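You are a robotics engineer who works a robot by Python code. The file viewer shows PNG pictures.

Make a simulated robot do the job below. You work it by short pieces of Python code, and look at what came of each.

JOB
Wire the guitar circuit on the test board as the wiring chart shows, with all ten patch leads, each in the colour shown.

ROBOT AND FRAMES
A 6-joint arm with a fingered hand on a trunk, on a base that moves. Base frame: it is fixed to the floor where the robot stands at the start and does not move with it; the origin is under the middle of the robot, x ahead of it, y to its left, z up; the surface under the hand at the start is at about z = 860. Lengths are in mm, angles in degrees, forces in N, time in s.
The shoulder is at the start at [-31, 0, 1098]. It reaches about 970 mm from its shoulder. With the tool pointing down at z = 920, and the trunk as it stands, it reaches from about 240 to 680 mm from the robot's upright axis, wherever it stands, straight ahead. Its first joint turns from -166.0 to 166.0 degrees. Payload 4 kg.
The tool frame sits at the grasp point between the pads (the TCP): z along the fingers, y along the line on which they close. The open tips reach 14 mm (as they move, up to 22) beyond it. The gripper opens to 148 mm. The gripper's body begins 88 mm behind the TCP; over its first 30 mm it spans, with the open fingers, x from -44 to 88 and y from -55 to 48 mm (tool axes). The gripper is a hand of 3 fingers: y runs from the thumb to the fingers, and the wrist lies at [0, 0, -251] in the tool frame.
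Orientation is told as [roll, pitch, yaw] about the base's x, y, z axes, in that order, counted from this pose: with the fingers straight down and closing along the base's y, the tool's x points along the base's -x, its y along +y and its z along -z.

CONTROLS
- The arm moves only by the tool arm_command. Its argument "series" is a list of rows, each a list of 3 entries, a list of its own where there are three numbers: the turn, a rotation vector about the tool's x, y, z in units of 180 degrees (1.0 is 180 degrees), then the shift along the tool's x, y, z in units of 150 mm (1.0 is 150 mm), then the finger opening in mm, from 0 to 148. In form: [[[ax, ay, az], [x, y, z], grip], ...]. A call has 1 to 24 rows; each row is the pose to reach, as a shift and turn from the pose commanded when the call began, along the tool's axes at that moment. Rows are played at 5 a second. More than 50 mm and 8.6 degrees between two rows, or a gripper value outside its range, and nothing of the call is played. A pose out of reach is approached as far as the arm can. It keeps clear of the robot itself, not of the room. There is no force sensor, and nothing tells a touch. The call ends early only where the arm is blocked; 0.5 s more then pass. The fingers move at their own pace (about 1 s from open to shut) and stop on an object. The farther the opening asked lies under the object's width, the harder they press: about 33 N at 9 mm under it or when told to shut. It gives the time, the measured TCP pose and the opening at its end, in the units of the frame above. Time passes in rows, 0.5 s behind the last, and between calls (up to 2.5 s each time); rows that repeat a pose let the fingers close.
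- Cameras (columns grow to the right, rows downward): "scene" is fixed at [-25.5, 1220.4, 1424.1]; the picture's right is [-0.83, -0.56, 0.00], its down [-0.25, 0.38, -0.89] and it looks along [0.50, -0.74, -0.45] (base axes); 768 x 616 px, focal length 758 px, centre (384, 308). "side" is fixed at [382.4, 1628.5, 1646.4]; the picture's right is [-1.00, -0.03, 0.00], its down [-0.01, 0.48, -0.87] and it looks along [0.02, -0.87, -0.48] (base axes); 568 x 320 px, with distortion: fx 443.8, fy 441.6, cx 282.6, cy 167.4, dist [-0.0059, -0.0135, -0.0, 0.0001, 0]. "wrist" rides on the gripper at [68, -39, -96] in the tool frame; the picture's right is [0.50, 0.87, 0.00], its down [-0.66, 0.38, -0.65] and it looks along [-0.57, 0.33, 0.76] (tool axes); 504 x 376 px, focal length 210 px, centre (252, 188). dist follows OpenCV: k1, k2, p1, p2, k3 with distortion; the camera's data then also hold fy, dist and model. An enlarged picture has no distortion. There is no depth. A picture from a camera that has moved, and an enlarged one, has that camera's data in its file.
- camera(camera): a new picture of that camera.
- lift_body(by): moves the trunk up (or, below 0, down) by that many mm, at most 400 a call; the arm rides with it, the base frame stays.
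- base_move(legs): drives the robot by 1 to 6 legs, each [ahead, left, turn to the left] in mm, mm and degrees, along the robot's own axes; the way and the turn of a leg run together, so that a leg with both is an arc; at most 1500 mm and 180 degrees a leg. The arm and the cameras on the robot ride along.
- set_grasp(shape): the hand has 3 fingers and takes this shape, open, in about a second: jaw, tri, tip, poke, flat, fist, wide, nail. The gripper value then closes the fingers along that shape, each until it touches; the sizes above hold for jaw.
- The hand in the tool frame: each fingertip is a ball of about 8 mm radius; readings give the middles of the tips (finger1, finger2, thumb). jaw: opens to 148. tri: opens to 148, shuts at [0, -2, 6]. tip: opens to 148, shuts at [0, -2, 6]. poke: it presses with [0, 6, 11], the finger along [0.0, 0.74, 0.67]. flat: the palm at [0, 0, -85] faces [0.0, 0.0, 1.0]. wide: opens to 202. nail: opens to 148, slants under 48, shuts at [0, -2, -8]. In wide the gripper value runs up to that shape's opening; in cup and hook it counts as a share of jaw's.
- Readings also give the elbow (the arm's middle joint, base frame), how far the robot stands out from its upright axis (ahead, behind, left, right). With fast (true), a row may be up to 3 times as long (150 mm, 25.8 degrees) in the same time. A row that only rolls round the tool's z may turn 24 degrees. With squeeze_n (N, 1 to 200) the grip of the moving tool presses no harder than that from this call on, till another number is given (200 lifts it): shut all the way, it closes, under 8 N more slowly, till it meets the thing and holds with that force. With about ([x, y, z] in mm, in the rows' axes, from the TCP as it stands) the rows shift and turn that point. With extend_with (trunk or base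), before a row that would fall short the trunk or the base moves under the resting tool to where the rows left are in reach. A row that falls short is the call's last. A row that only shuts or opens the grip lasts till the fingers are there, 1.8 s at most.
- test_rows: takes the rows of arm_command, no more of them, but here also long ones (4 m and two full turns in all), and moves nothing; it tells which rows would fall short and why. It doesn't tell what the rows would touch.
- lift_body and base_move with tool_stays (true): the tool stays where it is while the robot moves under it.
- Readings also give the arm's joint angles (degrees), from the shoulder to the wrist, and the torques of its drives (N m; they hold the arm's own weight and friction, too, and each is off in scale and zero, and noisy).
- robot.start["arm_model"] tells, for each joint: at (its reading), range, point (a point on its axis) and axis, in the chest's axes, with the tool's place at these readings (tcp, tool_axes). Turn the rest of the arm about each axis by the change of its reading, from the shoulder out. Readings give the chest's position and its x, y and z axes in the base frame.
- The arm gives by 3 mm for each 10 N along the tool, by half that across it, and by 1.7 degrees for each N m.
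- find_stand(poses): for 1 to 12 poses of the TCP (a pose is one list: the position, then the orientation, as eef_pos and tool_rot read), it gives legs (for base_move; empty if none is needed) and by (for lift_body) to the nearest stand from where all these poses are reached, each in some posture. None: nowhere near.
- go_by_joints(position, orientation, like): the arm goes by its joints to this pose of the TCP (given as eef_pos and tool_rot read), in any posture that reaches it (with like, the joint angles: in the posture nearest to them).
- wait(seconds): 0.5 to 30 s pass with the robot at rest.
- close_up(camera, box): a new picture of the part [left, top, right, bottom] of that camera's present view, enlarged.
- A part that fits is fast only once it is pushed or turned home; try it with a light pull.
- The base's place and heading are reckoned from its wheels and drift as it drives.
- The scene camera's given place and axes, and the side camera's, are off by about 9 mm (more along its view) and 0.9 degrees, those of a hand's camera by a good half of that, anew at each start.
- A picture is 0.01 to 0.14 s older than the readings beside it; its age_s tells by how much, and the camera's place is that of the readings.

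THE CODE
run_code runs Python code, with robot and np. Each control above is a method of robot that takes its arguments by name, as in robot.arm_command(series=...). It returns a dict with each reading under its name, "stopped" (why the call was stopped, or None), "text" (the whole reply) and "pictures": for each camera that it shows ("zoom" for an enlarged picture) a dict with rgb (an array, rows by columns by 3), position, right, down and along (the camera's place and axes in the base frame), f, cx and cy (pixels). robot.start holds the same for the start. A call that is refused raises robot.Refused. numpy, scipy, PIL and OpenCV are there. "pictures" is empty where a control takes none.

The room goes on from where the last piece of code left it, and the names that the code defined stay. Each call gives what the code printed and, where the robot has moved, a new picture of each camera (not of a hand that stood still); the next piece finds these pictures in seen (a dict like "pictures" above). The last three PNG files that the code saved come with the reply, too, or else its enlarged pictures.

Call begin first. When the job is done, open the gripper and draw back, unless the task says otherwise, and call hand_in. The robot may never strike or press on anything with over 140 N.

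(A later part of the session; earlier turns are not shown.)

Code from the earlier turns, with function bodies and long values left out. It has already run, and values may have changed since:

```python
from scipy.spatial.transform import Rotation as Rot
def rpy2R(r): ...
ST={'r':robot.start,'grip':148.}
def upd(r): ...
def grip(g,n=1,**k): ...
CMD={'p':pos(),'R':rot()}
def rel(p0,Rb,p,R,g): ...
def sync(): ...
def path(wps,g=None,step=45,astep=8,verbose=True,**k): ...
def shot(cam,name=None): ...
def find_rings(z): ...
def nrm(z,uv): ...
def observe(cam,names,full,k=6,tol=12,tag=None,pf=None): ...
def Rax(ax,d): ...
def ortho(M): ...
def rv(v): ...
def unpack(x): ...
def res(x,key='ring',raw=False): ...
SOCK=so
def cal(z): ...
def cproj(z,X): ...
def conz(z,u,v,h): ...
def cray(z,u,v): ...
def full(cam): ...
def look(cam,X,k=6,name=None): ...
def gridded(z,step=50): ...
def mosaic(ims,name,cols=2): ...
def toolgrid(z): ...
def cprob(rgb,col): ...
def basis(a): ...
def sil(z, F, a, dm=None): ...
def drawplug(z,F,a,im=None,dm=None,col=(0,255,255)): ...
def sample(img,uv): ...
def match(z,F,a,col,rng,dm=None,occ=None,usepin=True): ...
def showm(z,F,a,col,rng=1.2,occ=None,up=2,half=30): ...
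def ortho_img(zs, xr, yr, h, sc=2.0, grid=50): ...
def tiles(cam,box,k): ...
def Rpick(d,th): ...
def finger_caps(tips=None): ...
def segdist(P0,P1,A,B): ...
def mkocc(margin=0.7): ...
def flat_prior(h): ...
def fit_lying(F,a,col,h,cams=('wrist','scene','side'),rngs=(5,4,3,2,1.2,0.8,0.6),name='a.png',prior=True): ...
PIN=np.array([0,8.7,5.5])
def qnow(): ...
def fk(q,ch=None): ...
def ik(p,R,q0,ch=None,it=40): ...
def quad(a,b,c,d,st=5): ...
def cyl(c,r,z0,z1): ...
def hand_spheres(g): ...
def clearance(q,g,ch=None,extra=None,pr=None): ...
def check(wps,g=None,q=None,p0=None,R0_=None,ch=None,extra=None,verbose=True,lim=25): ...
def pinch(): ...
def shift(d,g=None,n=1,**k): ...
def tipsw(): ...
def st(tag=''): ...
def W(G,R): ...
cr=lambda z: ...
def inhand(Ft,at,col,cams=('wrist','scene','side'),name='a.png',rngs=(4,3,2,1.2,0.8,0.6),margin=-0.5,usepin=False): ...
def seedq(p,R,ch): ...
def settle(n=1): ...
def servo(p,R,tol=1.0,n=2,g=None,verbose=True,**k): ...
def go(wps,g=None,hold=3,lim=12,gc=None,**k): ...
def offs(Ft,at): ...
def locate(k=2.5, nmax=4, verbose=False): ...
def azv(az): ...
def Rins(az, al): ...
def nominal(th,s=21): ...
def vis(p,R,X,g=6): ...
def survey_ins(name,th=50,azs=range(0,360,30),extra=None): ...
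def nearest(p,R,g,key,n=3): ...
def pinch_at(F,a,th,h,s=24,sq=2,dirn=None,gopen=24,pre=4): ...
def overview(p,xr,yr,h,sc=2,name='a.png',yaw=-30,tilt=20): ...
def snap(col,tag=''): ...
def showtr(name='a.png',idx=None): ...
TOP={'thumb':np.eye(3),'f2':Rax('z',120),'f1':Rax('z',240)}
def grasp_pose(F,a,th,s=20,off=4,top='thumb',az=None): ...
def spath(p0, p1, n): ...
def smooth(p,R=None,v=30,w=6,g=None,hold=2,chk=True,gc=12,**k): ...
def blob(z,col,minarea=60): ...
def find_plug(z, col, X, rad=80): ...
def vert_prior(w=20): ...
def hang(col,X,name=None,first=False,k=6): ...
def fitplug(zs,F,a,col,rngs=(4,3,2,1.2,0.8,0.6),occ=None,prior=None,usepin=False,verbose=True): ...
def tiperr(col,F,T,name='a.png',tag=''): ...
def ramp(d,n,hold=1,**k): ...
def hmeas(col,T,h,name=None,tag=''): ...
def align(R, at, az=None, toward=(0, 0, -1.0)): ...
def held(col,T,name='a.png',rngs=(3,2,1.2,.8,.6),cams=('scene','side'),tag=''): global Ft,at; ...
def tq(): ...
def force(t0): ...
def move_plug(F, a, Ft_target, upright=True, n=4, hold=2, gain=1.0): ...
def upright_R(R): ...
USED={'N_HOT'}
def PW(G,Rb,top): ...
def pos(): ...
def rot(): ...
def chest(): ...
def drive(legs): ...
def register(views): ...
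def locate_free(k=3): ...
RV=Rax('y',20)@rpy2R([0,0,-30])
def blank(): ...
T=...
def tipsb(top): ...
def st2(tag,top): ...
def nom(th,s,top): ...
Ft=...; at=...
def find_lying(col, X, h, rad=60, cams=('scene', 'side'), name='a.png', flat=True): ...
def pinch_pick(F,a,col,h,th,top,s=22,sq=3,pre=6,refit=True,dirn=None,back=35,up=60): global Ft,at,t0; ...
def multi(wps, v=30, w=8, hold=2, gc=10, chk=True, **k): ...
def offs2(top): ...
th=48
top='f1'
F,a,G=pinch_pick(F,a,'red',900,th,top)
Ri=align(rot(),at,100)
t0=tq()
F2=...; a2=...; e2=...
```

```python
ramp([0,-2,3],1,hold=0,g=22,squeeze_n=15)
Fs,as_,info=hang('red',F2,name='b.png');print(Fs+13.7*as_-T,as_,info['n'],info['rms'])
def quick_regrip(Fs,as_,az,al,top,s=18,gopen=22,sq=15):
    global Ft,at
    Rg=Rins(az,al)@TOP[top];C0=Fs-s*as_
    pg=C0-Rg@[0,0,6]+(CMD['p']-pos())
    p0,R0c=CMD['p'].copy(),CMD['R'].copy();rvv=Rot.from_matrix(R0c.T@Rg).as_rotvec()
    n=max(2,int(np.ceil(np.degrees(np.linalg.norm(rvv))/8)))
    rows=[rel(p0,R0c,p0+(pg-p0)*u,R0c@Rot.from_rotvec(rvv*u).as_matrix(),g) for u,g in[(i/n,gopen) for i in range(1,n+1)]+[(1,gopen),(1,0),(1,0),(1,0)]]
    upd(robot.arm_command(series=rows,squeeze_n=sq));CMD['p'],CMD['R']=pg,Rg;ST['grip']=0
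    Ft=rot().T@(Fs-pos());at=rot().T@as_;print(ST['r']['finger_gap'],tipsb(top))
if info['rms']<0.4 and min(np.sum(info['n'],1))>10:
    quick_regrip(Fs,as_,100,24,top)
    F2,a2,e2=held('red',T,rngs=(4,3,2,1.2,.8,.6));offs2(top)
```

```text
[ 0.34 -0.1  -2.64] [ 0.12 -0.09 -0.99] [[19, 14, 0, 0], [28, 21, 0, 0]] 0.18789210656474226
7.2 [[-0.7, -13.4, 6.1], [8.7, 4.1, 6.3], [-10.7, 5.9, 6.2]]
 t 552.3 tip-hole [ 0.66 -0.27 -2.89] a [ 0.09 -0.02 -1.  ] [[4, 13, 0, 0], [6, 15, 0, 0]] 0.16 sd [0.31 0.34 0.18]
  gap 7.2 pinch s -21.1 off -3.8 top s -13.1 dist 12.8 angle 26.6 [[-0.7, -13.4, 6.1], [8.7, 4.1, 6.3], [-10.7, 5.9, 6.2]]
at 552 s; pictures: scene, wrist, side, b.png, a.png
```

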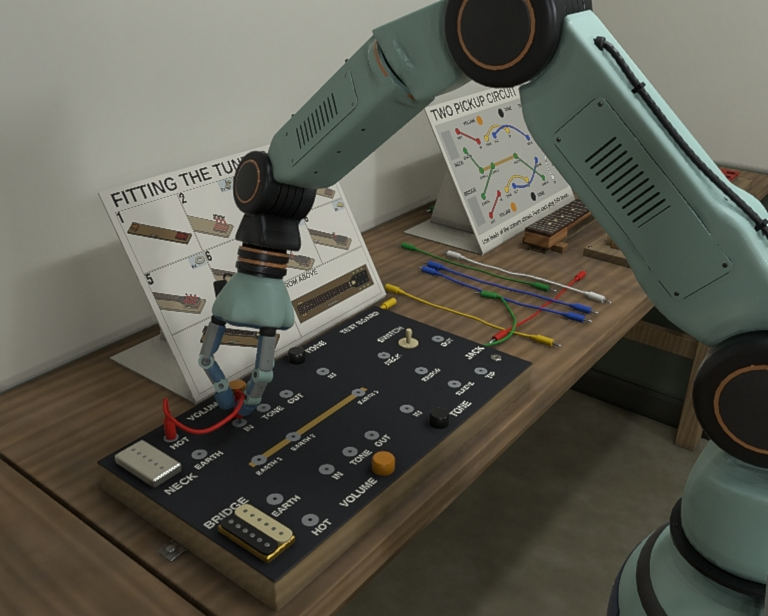

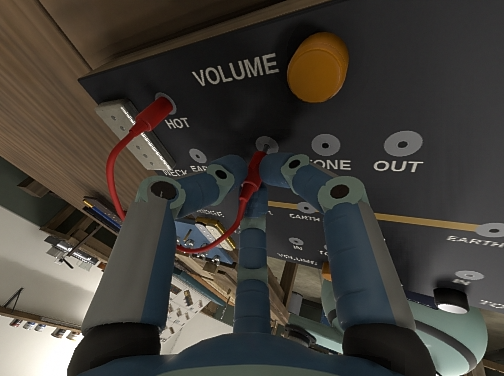

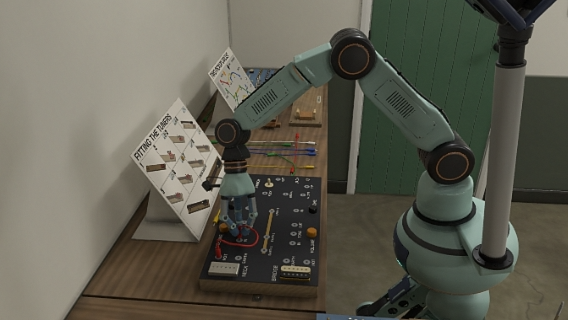

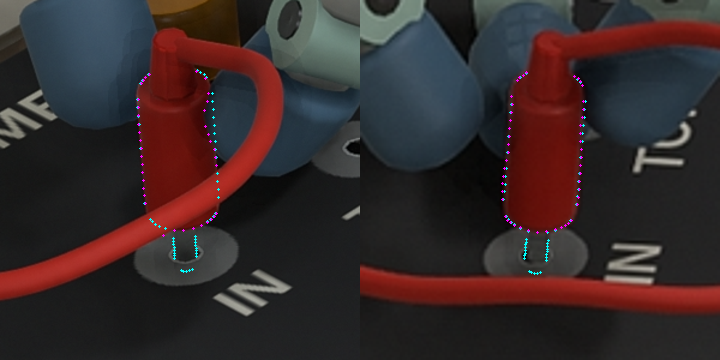

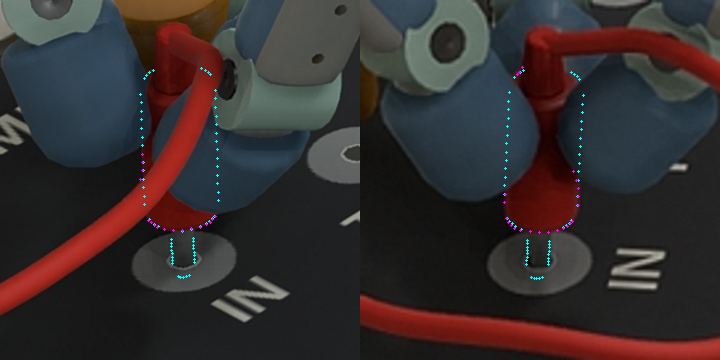

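```python
def push_home(col,T,top=None,fmax=24,name='a.png'):
    global t0
    F2,a2,e2=held(col,T,name=None)
    if a2[2]>-np.cos(np.radians(2)) and e2[2]>-6:
        move_plug(F2,a2,T+[0,0,13.7+e2[2]],n=2,hold=1,squeeze=None) if False else move_plug(F2,a2,T+[0,0,13.7+e2[2]],n=2,hold=1)
        F2,a2,e2=held(col,T,name=None)
    t0=tq();grip(0,1,squeeze_n=25)
    for i in range(9):
        lat=a2[:2]*(20 if e2[2]<-4 else 0)*0.6-e2[:2]*0.5
        ramp(np.r_[np.clip(lat,-1.5,1.5),-4],2,hold=1);F2,a2,e2=held(col,T,name=name,rngs=(4,3,2,1.2,.8,.6));f=force(t0);print('   force',f)
        if f[2]>fmax or (e2[2]<-13.5 and f[2]>15): break
    return F2,a2,e2
F2,a2,e2=push_home('red',T)
```

```text
t 552.3 tip-hole [ 0.87 -0.04 -2.66] a [ 0.1  -0.02 -0.99] [[4, 13, 0, 0], [6, 16, 0, 0]] 0.13 sd [0.26 0.37 0.18]
 t 553.1 tip-hole [-0.36  0.95 -2.7 ] a [-0.05  0.09 -0.99] [[4, 13, 0, 0], [7, 14, 0, 0]] 0.1 sd [0.43 0.61 0.1 ]
 t 554.3 tip-hole [-0.48  0.63 -4.89] a [-0.05  0.13 -0.99] [[3, 15, 0, 0], [6, 13, 0, 0]] 0.17 sd [0.4  0.51 0.1 ]
   force [ 1.   -1.69  5.61]
 t 555.1 tip-hole [ 0.61 -1.12 -6.93] a [ 0.01  0.03 -1.  ] [[1, 13, 0, 0], [6, 16, 0, 0]] 0.17 sd [0.35 0.59 0.14]
   force [ 1.25 -3.72 13.02]
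 t 555.7 tip-hole [ 0.83 -1.75 -7.45] a [ 0.01 -0.01 -1.  ] [[1, 13, 0, 0], [3, 15, 0, 0]] 0.09 sd [0.36 0.68 0.15]
   force [ 0.76 -4.61 19.9 ]
 t 556.4 tip-hole [ 0.48 -1.76 -9.12] a [-0.   -0.04 -1.  ] [[1, 13, 0, 0], [3, 16, 0, 0]] 0.08 sd [0.31 0.56 0.12]
   force [ 0.38 -8.   24.05]
at 556 s; pictures: scene, wrist, side, a.png
```

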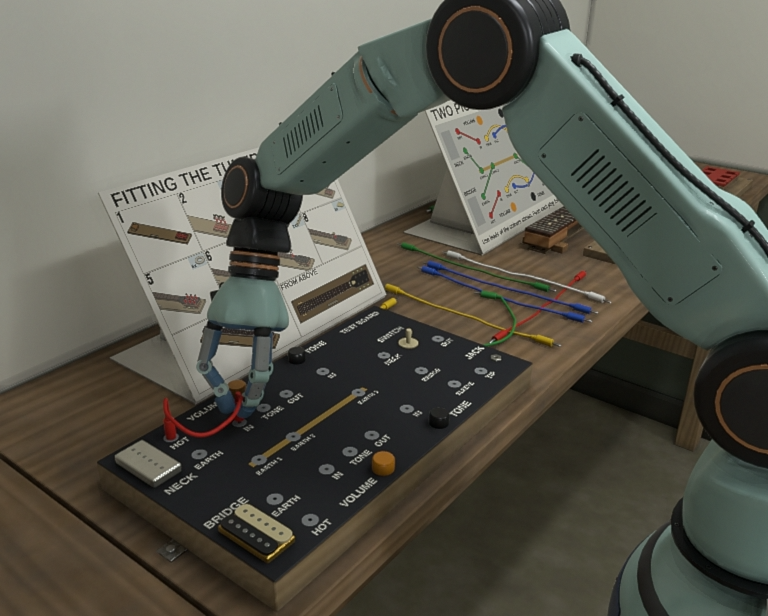

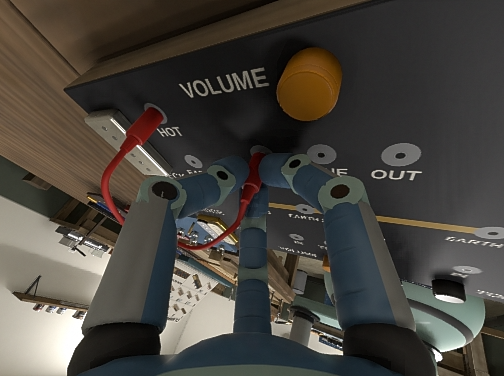

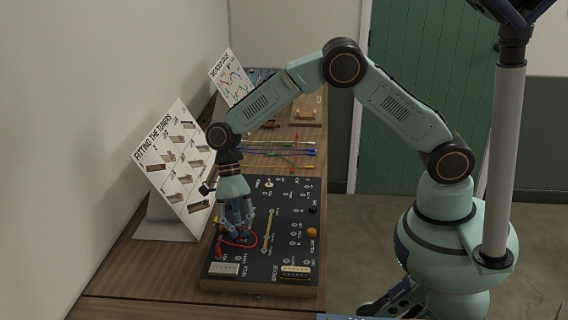

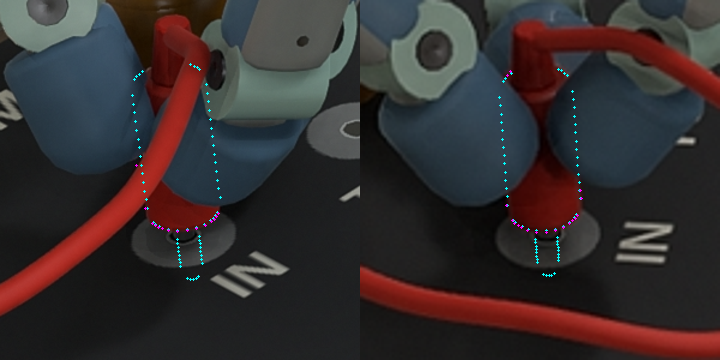

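```python
def stand_fit(col,T,depth=9,name='b.png'):
    zs=[look(c,T+[0,0,20],6) for c in('scene','side')];occ=mkocc(-0.5)
    pr=lambda F,a: np.r_[(F+a*(F[2]-T[2]+1)/max(1e-3,-a[2])-T)[:2]*2,a[:2]*8]
    F,a,info=fitplug(zs,T+[0,0,13.7-depth],[0,0,-1],col,rngs=(5,4,3,2,1.2,.8,.6),occ=occ,prior=pr,verbose=False)
    if name: mosaic([showm(q,F,a,col,1.5,occ)[0] for q in zs],name)
    print('  standing: front height %.2f'%(F[2]-T[2]),'a',a.round(3),info['n'],round(info['rms'],2));return F,a,info
def finish(col,T,depth,Rv=None,gopen=26,relax=4):
    global t0
    ramp([0,0,relax],1,hold=0);grip(gopen,2)
    Fs,as_,info=stand_fit(col,T,depth)
    Rv=upright_R(CMD['R']) if Rv is None else Rv
    pv=T+[0,0,max(0,Fs[2]-T[2])+19+6]
    multi([(pv+(CMD['p']-pos())*[1,1,0],Rv)],w=7,v=10,gc=gopen,verbose=False);servo(pv,Rv,tol=1.0)
    grip(0,3,squeeze_n=25);t0=tq();z0=pos()[2];need=max(0,Fs[2]-T[2])
    ramp([0,0,-need-5],4,hold=1);f=force(t0);print('   force',f,'down',z0-pos()[2],'of',need)
    for i in range(4):
        if f[2]>21: break
        ramp([0,0,-2.5],1,hold=1);f=force(t0);print('   force',f,'down',z0-pos()[2])
    up=pos()[2]-CMD['p'][2]
    ramp([0,0,up+3],3,hold=1);print('   pull',force(t0))
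    grip(gopen+4,2);ramp([0,0,45],3,hold=0)
    return stand_fit(col,T,13.7,name='a.png')
finish('red',T,9);USED.add('NV_IN')
```

```text
standing: front height 3.72 a [ 0.   -0.03 -1.  ] [[12, 10, 0, 0], [28, 21, 0, 0]] 0.19
servo err [-1.9  -0.69  0.16] 0.18
   force [-1.2  -0.11 15.69] down 4.100000000000023 of 3.7197385640810126
   force [-0.42 -0.16 15.24] down 5.899999999999977
   force [-0.58 -0.3  22.11] down 6.2000000000000455
   pull [-1.78 -1.35 -4.21]
  standing: front height 0.07 a [ 0.   -0.02 -1.  ] [[28, 21, 0, 0], [28, 17, 0, 0]] 0.13
at 568 s; pictures: scene, wrist, side, b.png, a.png
```

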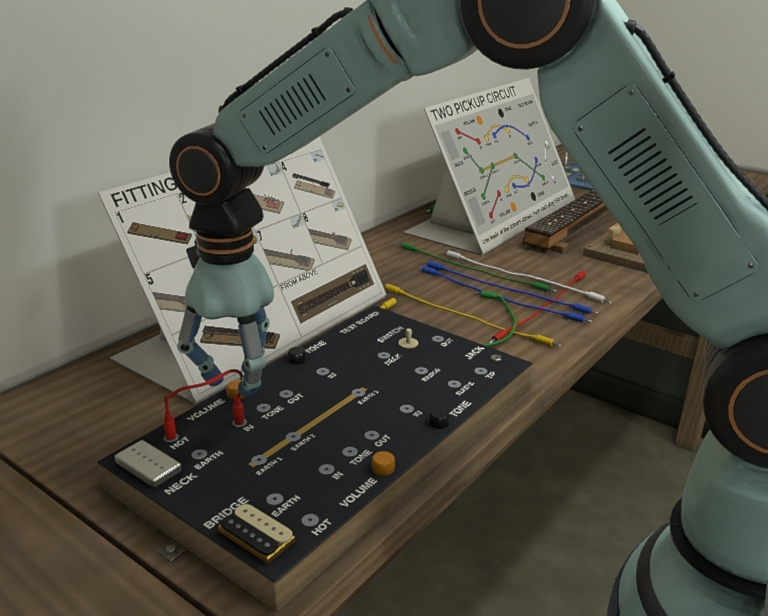

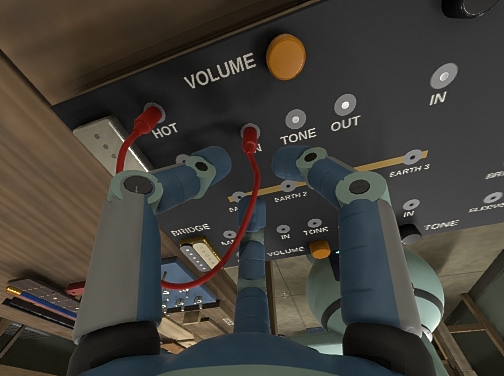

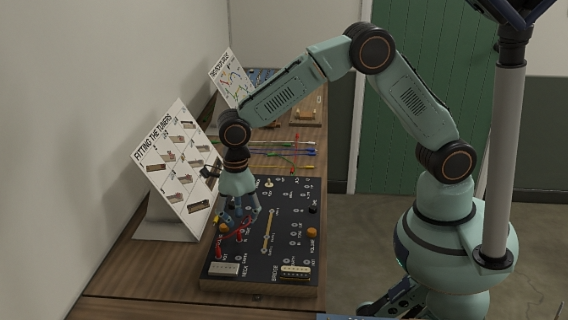

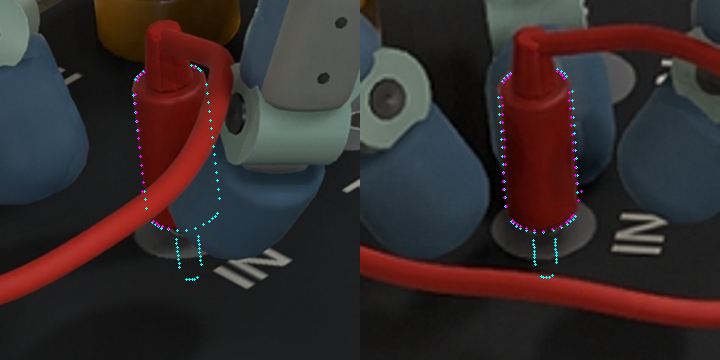

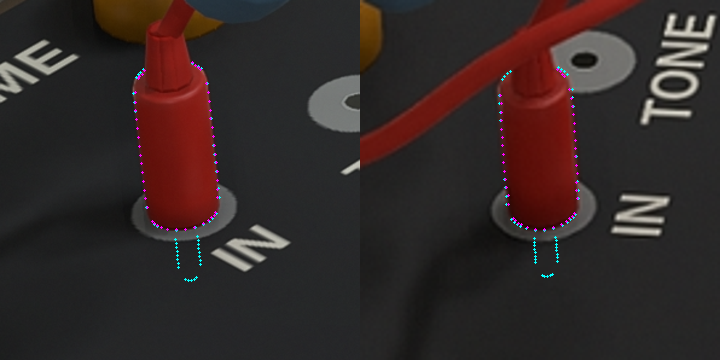

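```python
mosaic([look('scene',T+[0,20,50],4),look('side',T+[0,20,50],4)],'a.png')
```

```text
at 568 s; pictures: a.png
```

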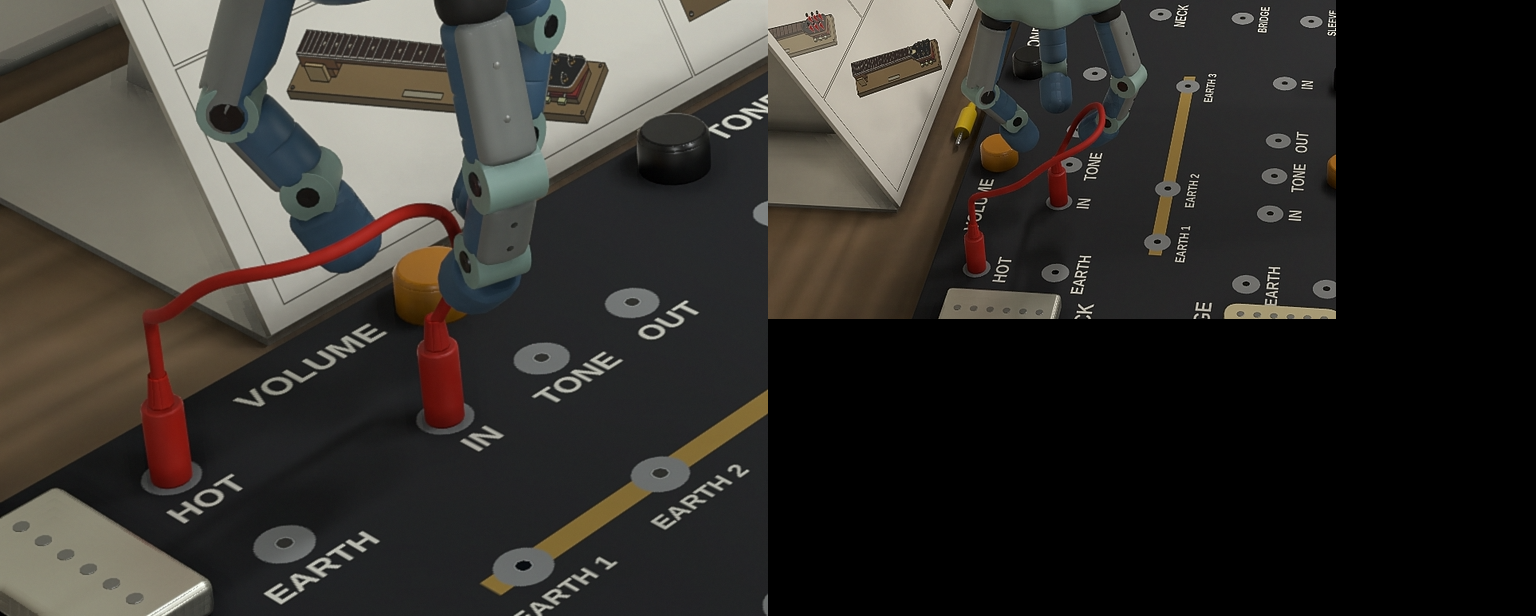

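```python
ramp([14,-4,5],2,hold=0,g=45);ramp([22,-10,30],3,hold=0,g=60);ramp([0,-20,50],3,hold=1)
def boardview(p=(430,640,1130),xr=(290,620),yr=(360,870),sc=1.9,name='a.png',h=905):
    multi([(np.array(p,float),RV)],g=148,squeeze_n=200,gc=148,verbose=False,hold=3)
    zs=tiles('wrist',[100,0,420,245],3);im=ortho_img(zs,xr,yr,h,sc)
    if name: im.save(name)
    return im
multi([([470,660,1080],[0,0,-150]),([450,660,1110],[0,0,-80])],verbose=False,hold=0)
boardview((440,690,1130),yr=(560,870));
```

```text
at 579 s; pictures: scene, wrist, side, a.png
```

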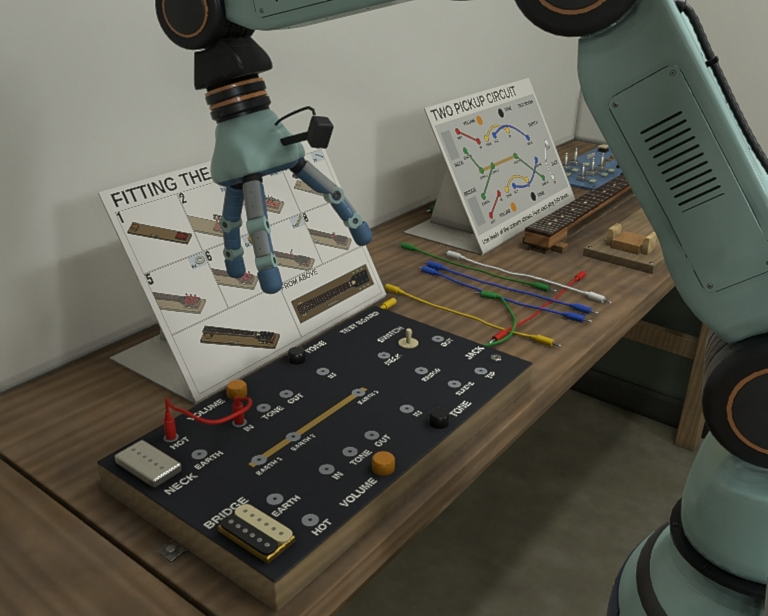

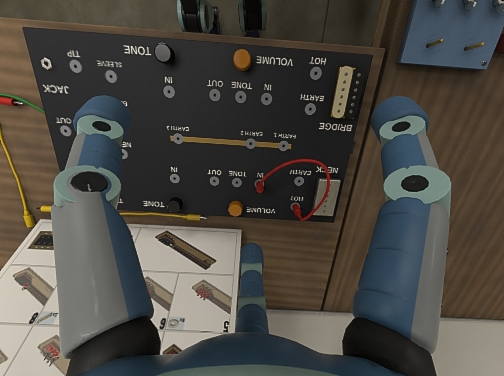

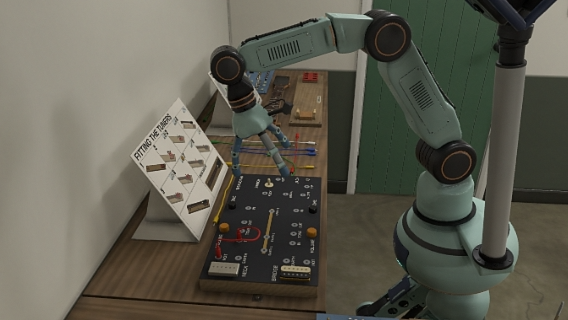

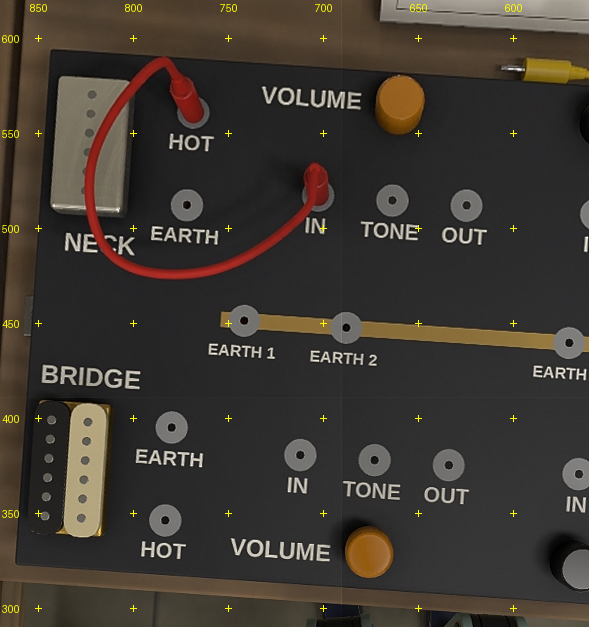

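```python
boardview((440,230,1140),(250,660),(40,420),2,h=866);print(ST['r']['joint angles'])
```

```text
[37.7, 41.2, 0.0, 38.8, -6.7, 108.9, -98.2]
at 583 s; pictures: scene, wrist, side, a.png
```

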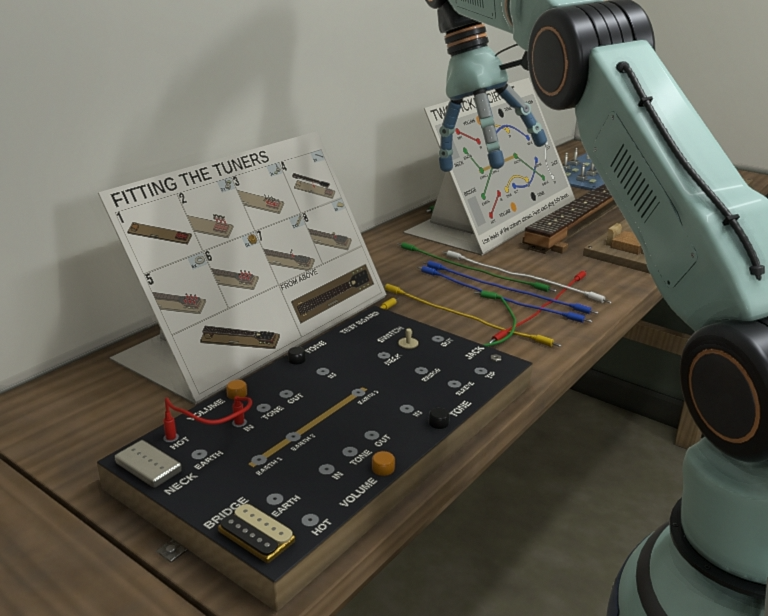

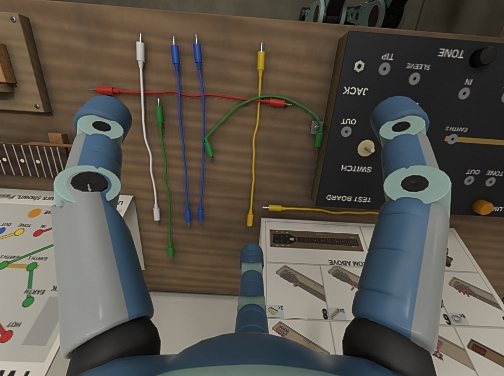

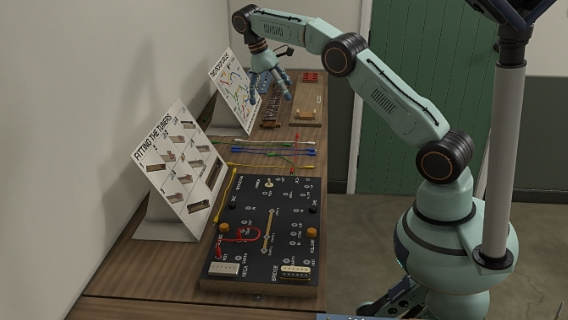

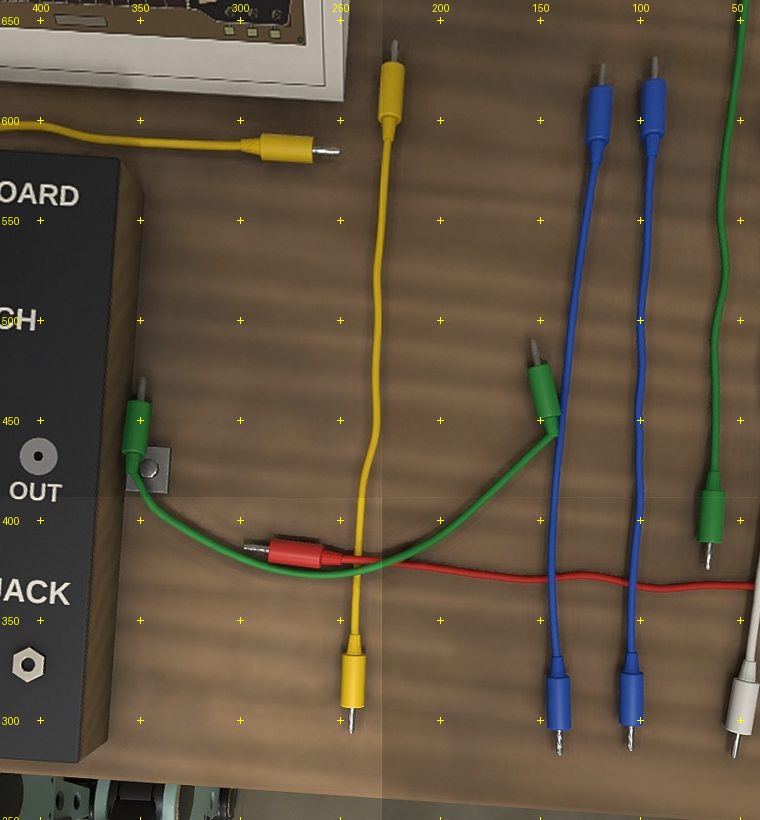

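```python
Rn=rpy2R([0,0,-120])
multi([([465,115,1000],Rn)],g=0,gc=60,verbose=False,squeeze_n=200);multi([([465,118,900],Rn)],verbose=False);servo([465,118,895],Rn)
t0=tq();ramp([0,0,-14],3);print(pos(),force(t0))
ramp([0,42,0],8);print(pos(),force(t0));ramp([0,-8,40],2,hold=0);multi([([430,120,1000],Rn)],verbose=False,g=60)
F,a=find_lying('green',[465,175],866)
```

```text
servo err [-0.26 -0.11 -1.44] 0.19
[462.05 118.8  881.56] [0.11 0.06 0.2 ]
[465.27 159.59 880.26] [0.   0.15 1.32]
fit F [463.68 179.93 866.17] a [0.7  0.72 0.  ] [[28, 16, 0, 0], [28, 15, 0, 0]] 0.16
az 46
at 596 s; pictures: scene, wrist, side, a.png
```

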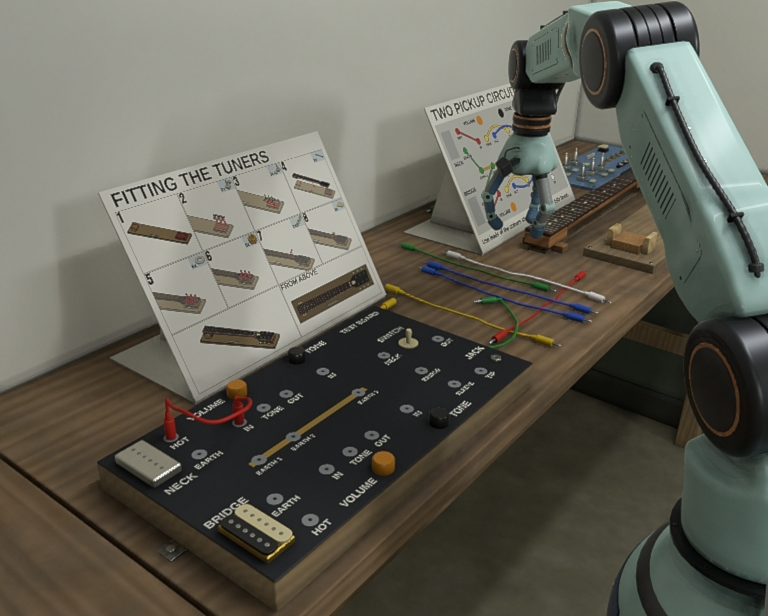

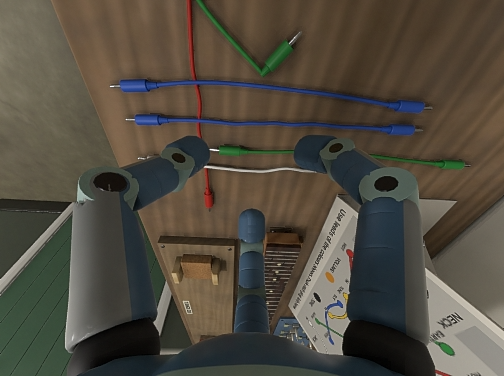

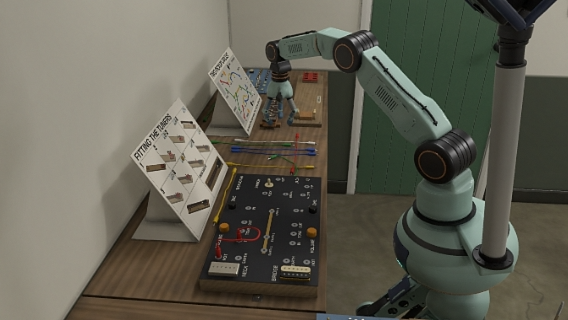

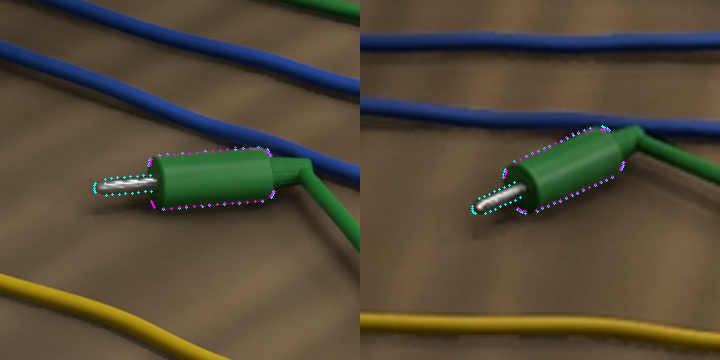

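```python
def pinch_pick(F,a,col,h,th,top,s=22,sq=3,pre=6,refit=True,dirn=None,back=35,up=60,gs=5,lift=32):
    global Ft,at,t0
    Rb=Rpick(a if dirn is None else dirn,th);G=F-a*s;G[2]=h+10
    multi([PW(G+[0,0,up]-a*back,Rb,top)],g=40,gc=40,squeeze_n=200,verbose=False,hold=3)
    if refit:
        F1,a1,info=fit_lying(F,a,col,h+6,cams=['wrist'],name='b.png')
        if np.sum(info['n'])>=22 and np.linalg.norm(F1-F)<6: F,a=F1,a1
    Rb=Rpick(a if dirn is None else dirn,th);G=F-a*s;G[2]=h+10
    multi([PW(G+[0,0,13],Rb,top)],g=24,gc=24,v=20,verbose=False,hold=3);servo(*PW(G+[0,0,13],Rb,top),tol=1.2);t0=tq()
    ramp([0,0,-13-pre],2,hold=2);f=force(t0)[2]
    if f<8: ramp([0,0,-min(3,(10-f)/2)],1,hold=1)
    st2('down',top)
    grip(gs,4,squeeze_n=sq);st2('shut',top)
    ramp([0,0,lift],3,hold=0);st2('up',top)
    Ft,at=nom(th,s-1,top);return F,a,G
def holding(top):
    t=np.array(tipsb(top));i=np.argmin(t[:,1]);m=np.delete(t,i,0);return abs(m[0,0]-m[1,0])
th=44;top='f1'
F,a,G=pinch_pick(F,a,'green',860,th,top,s=19);TR=[];snap('green')
Rb=Rpick(a,th)
if holding(top)>21.5:
    multi([PW([460,230,1000],Rb,top),PW([490,280,1120],Rb,top)],v=25,hold=0);snap('green');print(holding(top))
    showtr('c.png')
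look('scene',[480,300,960],2.2,'a.png');
```

```text
fit F [463.78 177.88 866.  ] a [ 0.7   0.71 -0.  ] [[25, 13, 0, 0]] 0.04
servo err [ 0.11 -0.73 -1.74] 0.47
down pinch [448.74 161.89 867.76] gap 25.0 [[0.5, -19.8, 5.8], [16.4, 8.8, 5.0], [-15.3, 8.0, 3.6]] f [-3.22  0.04 13.37]
shut pinch [448.34 162.27 865.67] gap 11.8 [[-0.5, -10.3, 3.5], [12.9, 5.4, 6.0], [-9.3, 4.9, 5.0]] f [-2.54 -0.37  7.73]
up pinch [451.38 162.78 896.16] gap 11.1 [[-0.5, -10.3, 3.5], [12.9, 5.4, 6.0], [-10.6, 6.0, 5.2]] f [ 0.12 -0.01 -0.79]
t 604.5  11.1 [[9.2, 4.7, 3.5], [-11.1, 8.5, 6.0], [0.1, -12.2, 5.2]]
at [ 491.06  282.31 1130.26] [ 25.8  37.  -95.3] err [-0.65  0.57  0.26] 0.23 gap 11.1
t 607.5  11.1 [[9.2, 4.7, 3.5], [-11.4, 8.4, 6.2], [0.1, -12.2, 5.2]]
23.6
at 608 s; pictures: scene, wrist, side, b.png, c.png, a.png
```

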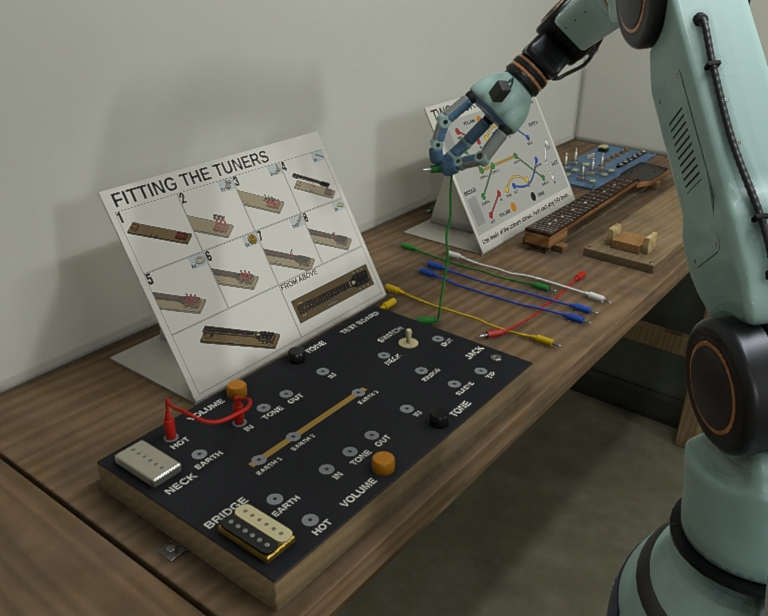

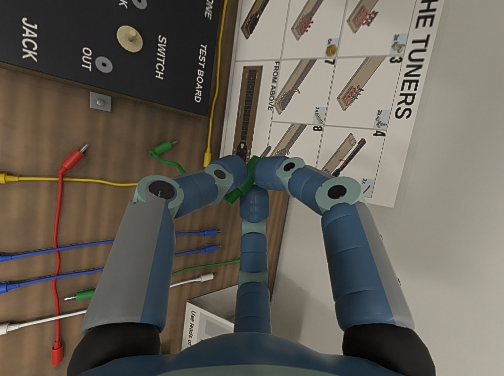

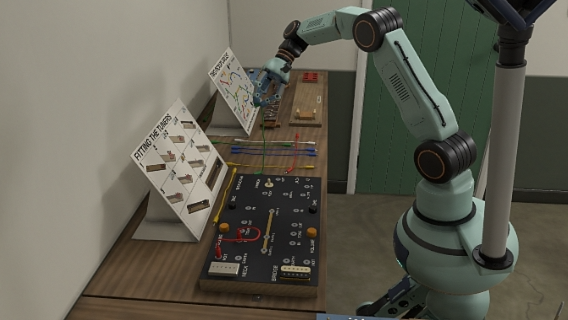

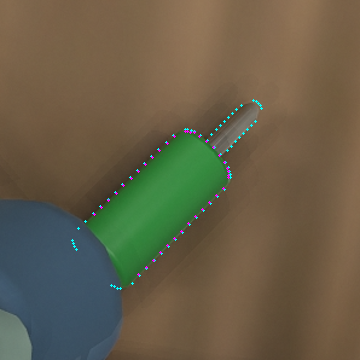

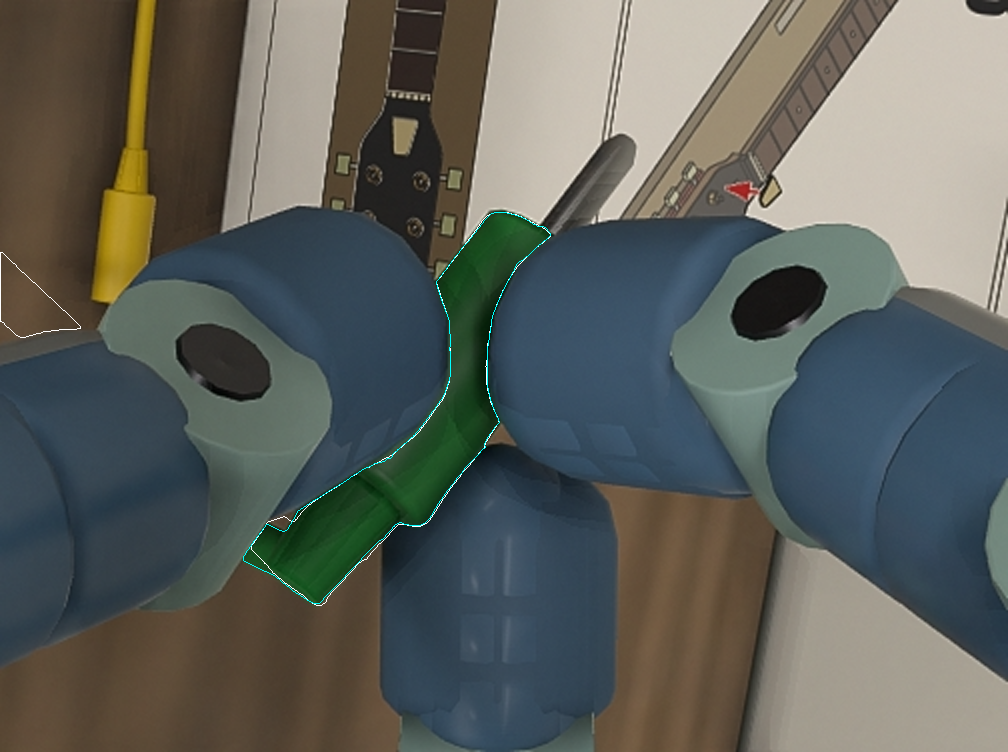

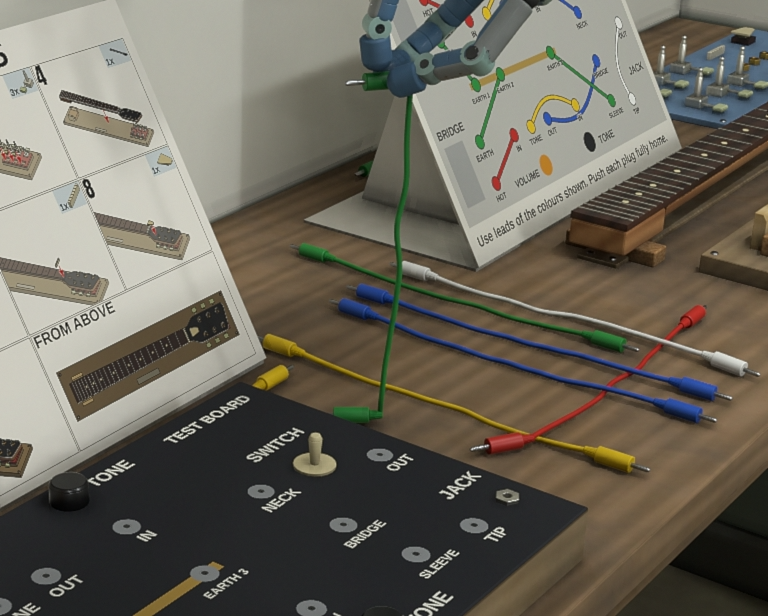

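```python
names=['pos','rot','sync','upd','wait','grip','path','goto','go','smooth','multi','shift','ramp','servo','check','Rax','azv','Rpick','Rins','W','PW','nom','align','upright_R','grasp_pose','pinch_pick','holding','tipsb','st2','offs2','tq','force','zoom','shot','look','fitplug','fit_lying','find_lying','find_plug','hang','hmeas','held','inhand','showm','move_plug','quick_regrip','push_home','stand_fit','finish','snap','showtr','drive','register','boardview','overview','locate','locate_free','test','clearance']
names_sock=None
import inspect
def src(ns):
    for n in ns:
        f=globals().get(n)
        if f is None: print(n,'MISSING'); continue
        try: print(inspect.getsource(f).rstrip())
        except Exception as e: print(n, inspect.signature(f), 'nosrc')
print(list(SOCK.keys()))
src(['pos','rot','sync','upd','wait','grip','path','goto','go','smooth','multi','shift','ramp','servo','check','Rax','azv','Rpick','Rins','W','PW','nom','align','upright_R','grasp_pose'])
```

```text
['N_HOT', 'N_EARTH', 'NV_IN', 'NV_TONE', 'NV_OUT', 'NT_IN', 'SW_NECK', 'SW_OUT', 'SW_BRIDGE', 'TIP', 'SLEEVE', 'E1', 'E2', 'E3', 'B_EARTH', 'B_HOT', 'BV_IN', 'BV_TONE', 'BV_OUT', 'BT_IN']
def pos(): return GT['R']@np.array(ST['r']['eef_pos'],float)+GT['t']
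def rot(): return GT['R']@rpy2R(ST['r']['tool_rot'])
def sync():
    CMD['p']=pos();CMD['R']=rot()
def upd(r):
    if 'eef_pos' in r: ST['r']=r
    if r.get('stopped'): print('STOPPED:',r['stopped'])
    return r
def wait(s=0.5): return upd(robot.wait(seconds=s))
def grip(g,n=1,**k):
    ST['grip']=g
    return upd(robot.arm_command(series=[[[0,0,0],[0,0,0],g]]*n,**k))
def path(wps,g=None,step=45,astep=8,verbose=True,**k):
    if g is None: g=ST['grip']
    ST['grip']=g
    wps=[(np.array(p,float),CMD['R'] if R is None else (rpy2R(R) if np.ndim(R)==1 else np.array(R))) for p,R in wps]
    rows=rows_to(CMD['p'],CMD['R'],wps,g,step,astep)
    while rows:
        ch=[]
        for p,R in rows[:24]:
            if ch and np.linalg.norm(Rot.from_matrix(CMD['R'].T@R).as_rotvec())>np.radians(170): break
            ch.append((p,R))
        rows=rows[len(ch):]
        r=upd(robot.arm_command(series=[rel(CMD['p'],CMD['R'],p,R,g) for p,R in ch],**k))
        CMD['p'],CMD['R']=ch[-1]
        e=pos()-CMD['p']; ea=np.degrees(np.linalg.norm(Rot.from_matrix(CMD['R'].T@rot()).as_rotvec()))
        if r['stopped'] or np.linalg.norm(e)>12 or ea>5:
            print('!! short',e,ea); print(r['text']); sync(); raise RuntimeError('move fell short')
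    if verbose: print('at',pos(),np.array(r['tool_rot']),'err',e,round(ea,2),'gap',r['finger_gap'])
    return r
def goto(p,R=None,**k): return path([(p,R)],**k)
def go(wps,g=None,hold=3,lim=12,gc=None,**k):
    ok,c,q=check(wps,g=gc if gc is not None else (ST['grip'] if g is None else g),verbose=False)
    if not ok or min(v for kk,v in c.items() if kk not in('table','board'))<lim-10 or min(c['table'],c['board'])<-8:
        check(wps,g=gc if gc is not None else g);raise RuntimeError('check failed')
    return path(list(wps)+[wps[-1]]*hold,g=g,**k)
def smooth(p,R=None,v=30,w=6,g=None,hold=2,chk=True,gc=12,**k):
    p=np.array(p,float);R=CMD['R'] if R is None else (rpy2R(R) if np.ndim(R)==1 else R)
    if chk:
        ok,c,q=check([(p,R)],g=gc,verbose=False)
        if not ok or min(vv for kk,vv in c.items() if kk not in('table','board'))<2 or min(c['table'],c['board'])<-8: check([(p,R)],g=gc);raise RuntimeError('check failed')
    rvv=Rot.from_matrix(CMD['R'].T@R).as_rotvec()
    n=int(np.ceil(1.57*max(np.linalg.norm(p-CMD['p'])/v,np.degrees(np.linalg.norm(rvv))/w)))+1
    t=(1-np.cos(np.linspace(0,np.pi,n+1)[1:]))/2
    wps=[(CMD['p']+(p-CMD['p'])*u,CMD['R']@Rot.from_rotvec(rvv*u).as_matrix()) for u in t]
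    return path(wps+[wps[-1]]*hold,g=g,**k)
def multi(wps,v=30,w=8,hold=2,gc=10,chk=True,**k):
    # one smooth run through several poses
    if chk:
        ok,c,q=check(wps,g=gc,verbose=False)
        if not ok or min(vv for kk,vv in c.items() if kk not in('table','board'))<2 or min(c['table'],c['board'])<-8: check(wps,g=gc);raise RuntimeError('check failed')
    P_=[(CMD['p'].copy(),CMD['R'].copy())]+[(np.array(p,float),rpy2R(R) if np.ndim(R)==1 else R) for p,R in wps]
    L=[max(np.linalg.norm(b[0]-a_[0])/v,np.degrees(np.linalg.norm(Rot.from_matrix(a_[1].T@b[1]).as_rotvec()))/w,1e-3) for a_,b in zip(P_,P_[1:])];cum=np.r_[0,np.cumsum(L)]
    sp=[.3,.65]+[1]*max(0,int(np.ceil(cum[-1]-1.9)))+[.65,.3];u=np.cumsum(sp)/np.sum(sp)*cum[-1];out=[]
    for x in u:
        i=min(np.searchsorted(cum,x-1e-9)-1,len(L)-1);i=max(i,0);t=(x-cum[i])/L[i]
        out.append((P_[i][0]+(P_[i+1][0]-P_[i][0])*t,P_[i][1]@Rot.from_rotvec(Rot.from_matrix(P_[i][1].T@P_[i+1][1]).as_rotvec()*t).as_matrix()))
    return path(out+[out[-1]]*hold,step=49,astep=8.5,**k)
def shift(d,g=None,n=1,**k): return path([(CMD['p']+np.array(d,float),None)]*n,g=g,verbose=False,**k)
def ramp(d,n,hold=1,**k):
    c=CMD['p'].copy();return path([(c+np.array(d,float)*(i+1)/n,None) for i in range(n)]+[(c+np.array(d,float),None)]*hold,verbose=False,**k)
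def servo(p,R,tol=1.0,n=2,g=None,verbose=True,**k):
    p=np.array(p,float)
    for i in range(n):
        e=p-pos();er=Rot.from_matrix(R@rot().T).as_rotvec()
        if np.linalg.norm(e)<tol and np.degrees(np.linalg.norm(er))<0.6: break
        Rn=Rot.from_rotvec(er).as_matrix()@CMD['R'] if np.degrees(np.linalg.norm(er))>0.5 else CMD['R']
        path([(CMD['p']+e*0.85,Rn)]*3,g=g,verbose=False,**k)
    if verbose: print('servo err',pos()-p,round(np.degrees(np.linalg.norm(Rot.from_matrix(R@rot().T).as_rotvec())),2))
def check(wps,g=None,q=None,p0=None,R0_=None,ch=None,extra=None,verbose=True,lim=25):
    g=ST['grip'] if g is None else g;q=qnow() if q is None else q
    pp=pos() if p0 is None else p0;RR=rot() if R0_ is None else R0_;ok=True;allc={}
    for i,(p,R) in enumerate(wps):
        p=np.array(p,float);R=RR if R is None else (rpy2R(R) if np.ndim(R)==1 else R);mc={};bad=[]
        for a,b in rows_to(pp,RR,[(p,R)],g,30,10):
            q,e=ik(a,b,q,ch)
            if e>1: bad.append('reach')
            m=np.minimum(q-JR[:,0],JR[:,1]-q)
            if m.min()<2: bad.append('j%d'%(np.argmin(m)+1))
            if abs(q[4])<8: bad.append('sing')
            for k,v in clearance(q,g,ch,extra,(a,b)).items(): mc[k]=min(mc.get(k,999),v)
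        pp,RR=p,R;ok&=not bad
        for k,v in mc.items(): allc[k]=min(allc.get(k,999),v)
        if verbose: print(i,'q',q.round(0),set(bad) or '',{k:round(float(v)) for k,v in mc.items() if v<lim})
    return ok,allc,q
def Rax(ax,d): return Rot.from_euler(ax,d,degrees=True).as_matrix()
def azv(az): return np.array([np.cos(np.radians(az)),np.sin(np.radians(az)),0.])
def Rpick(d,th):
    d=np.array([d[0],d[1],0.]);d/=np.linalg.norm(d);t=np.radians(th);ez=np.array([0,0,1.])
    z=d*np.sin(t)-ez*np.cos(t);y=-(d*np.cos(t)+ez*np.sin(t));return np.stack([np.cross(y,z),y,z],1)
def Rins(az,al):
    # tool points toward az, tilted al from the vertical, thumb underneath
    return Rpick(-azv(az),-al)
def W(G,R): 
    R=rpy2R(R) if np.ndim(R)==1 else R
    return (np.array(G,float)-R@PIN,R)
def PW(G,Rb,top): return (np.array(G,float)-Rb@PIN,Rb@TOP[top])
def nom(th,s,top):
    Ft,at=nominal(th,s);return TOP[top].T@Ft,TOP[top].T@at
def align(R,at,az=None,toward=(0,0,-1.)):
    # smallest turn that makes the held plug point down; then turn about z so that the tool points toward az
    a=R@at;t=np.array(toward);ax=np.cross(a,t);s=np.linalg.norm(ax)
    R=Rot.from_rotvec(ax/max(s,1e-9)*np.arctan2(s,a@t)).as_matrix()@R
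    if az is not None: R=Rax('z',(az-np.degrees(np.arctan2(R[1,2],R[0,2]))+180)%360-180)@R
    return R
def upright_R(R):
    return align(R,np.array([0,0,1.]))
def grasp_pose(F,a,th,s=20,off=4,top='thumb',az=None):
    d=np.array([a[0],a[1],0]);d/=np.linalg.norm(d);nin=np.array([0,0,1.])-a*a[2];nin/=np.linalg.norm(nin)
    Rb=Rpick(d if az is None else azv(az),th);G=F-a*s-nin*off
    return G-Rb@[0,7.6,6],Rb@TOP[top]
at 608 s; pictures: none, as the robot has not moved
```

```python
names=list(SOCK.keys())
print(pos(),rot().round(2),ST['r']['finger_gap'],holding('f1'),qnow().round(0))
print(TOP,PIN)
z1=shot('scene','a.png');z2=shot('side','b.png');z3=look('scene',np.array([490,300,980.]),2.2,'c.png')
```

```text
[ 491.06  282.31 1130.26] [[ 0.08  0.87  0.48]
 [ 0.79 -0.35  0.5 ]
 [ 0.6   0.35 -0.72]] 11.1 23.6 [ 53.  28.  76.  51.  83. -50.]
{'thumb': array([[1., 0., 0.],
       [0., 1., 0.],
       [0., 0., 1.]]), 'f2': array([[-0.5 , -0.87,  0.  ],
       [ 0.87, -0.5 ,  0.  ],
       [ 0.  ,  0.  ,  1.  ]]), 'f1': array([[-0.5 ,  0.87,  0.  ],
       [-0.87, -0.5 ,  0.  ],
       [ 0.  ,  0.  ,  1.  ]])} [0.  8.7 5.5]
at 611 s; pictures: a.png, b.png, c.png
```

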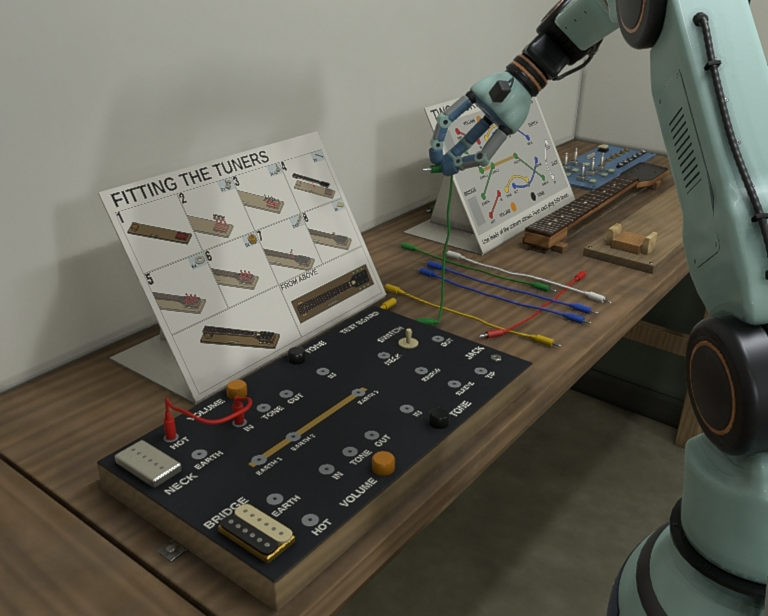

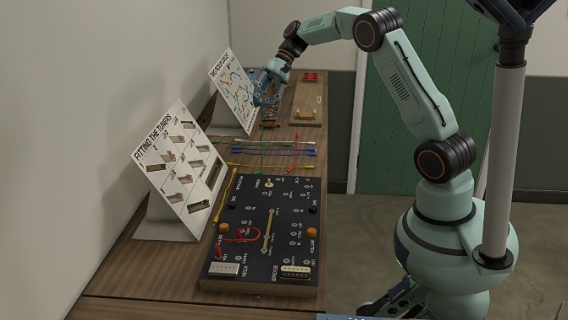

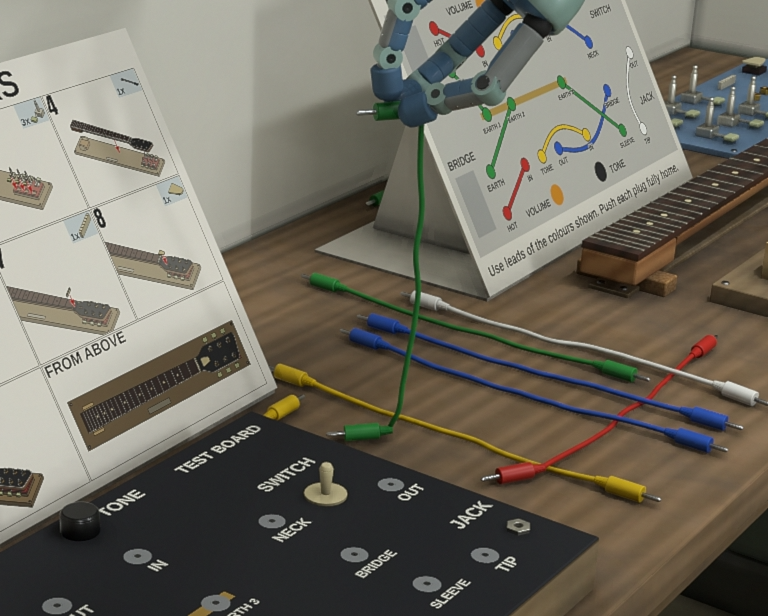

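```python
ramp([0,0,50],5,hold=3)
print(holding('f1'),pos())
z3=look('scene',np.array([490,300,1020.]),2.0,'a.png');z3=look('side',np.array([490,300,1020.]),2.5,'b.png')
```

```text
23.6 [ 491.15  281.51 1178.36]
at 616 s; pictures: scene, wrist, side, a.png, b.png
```

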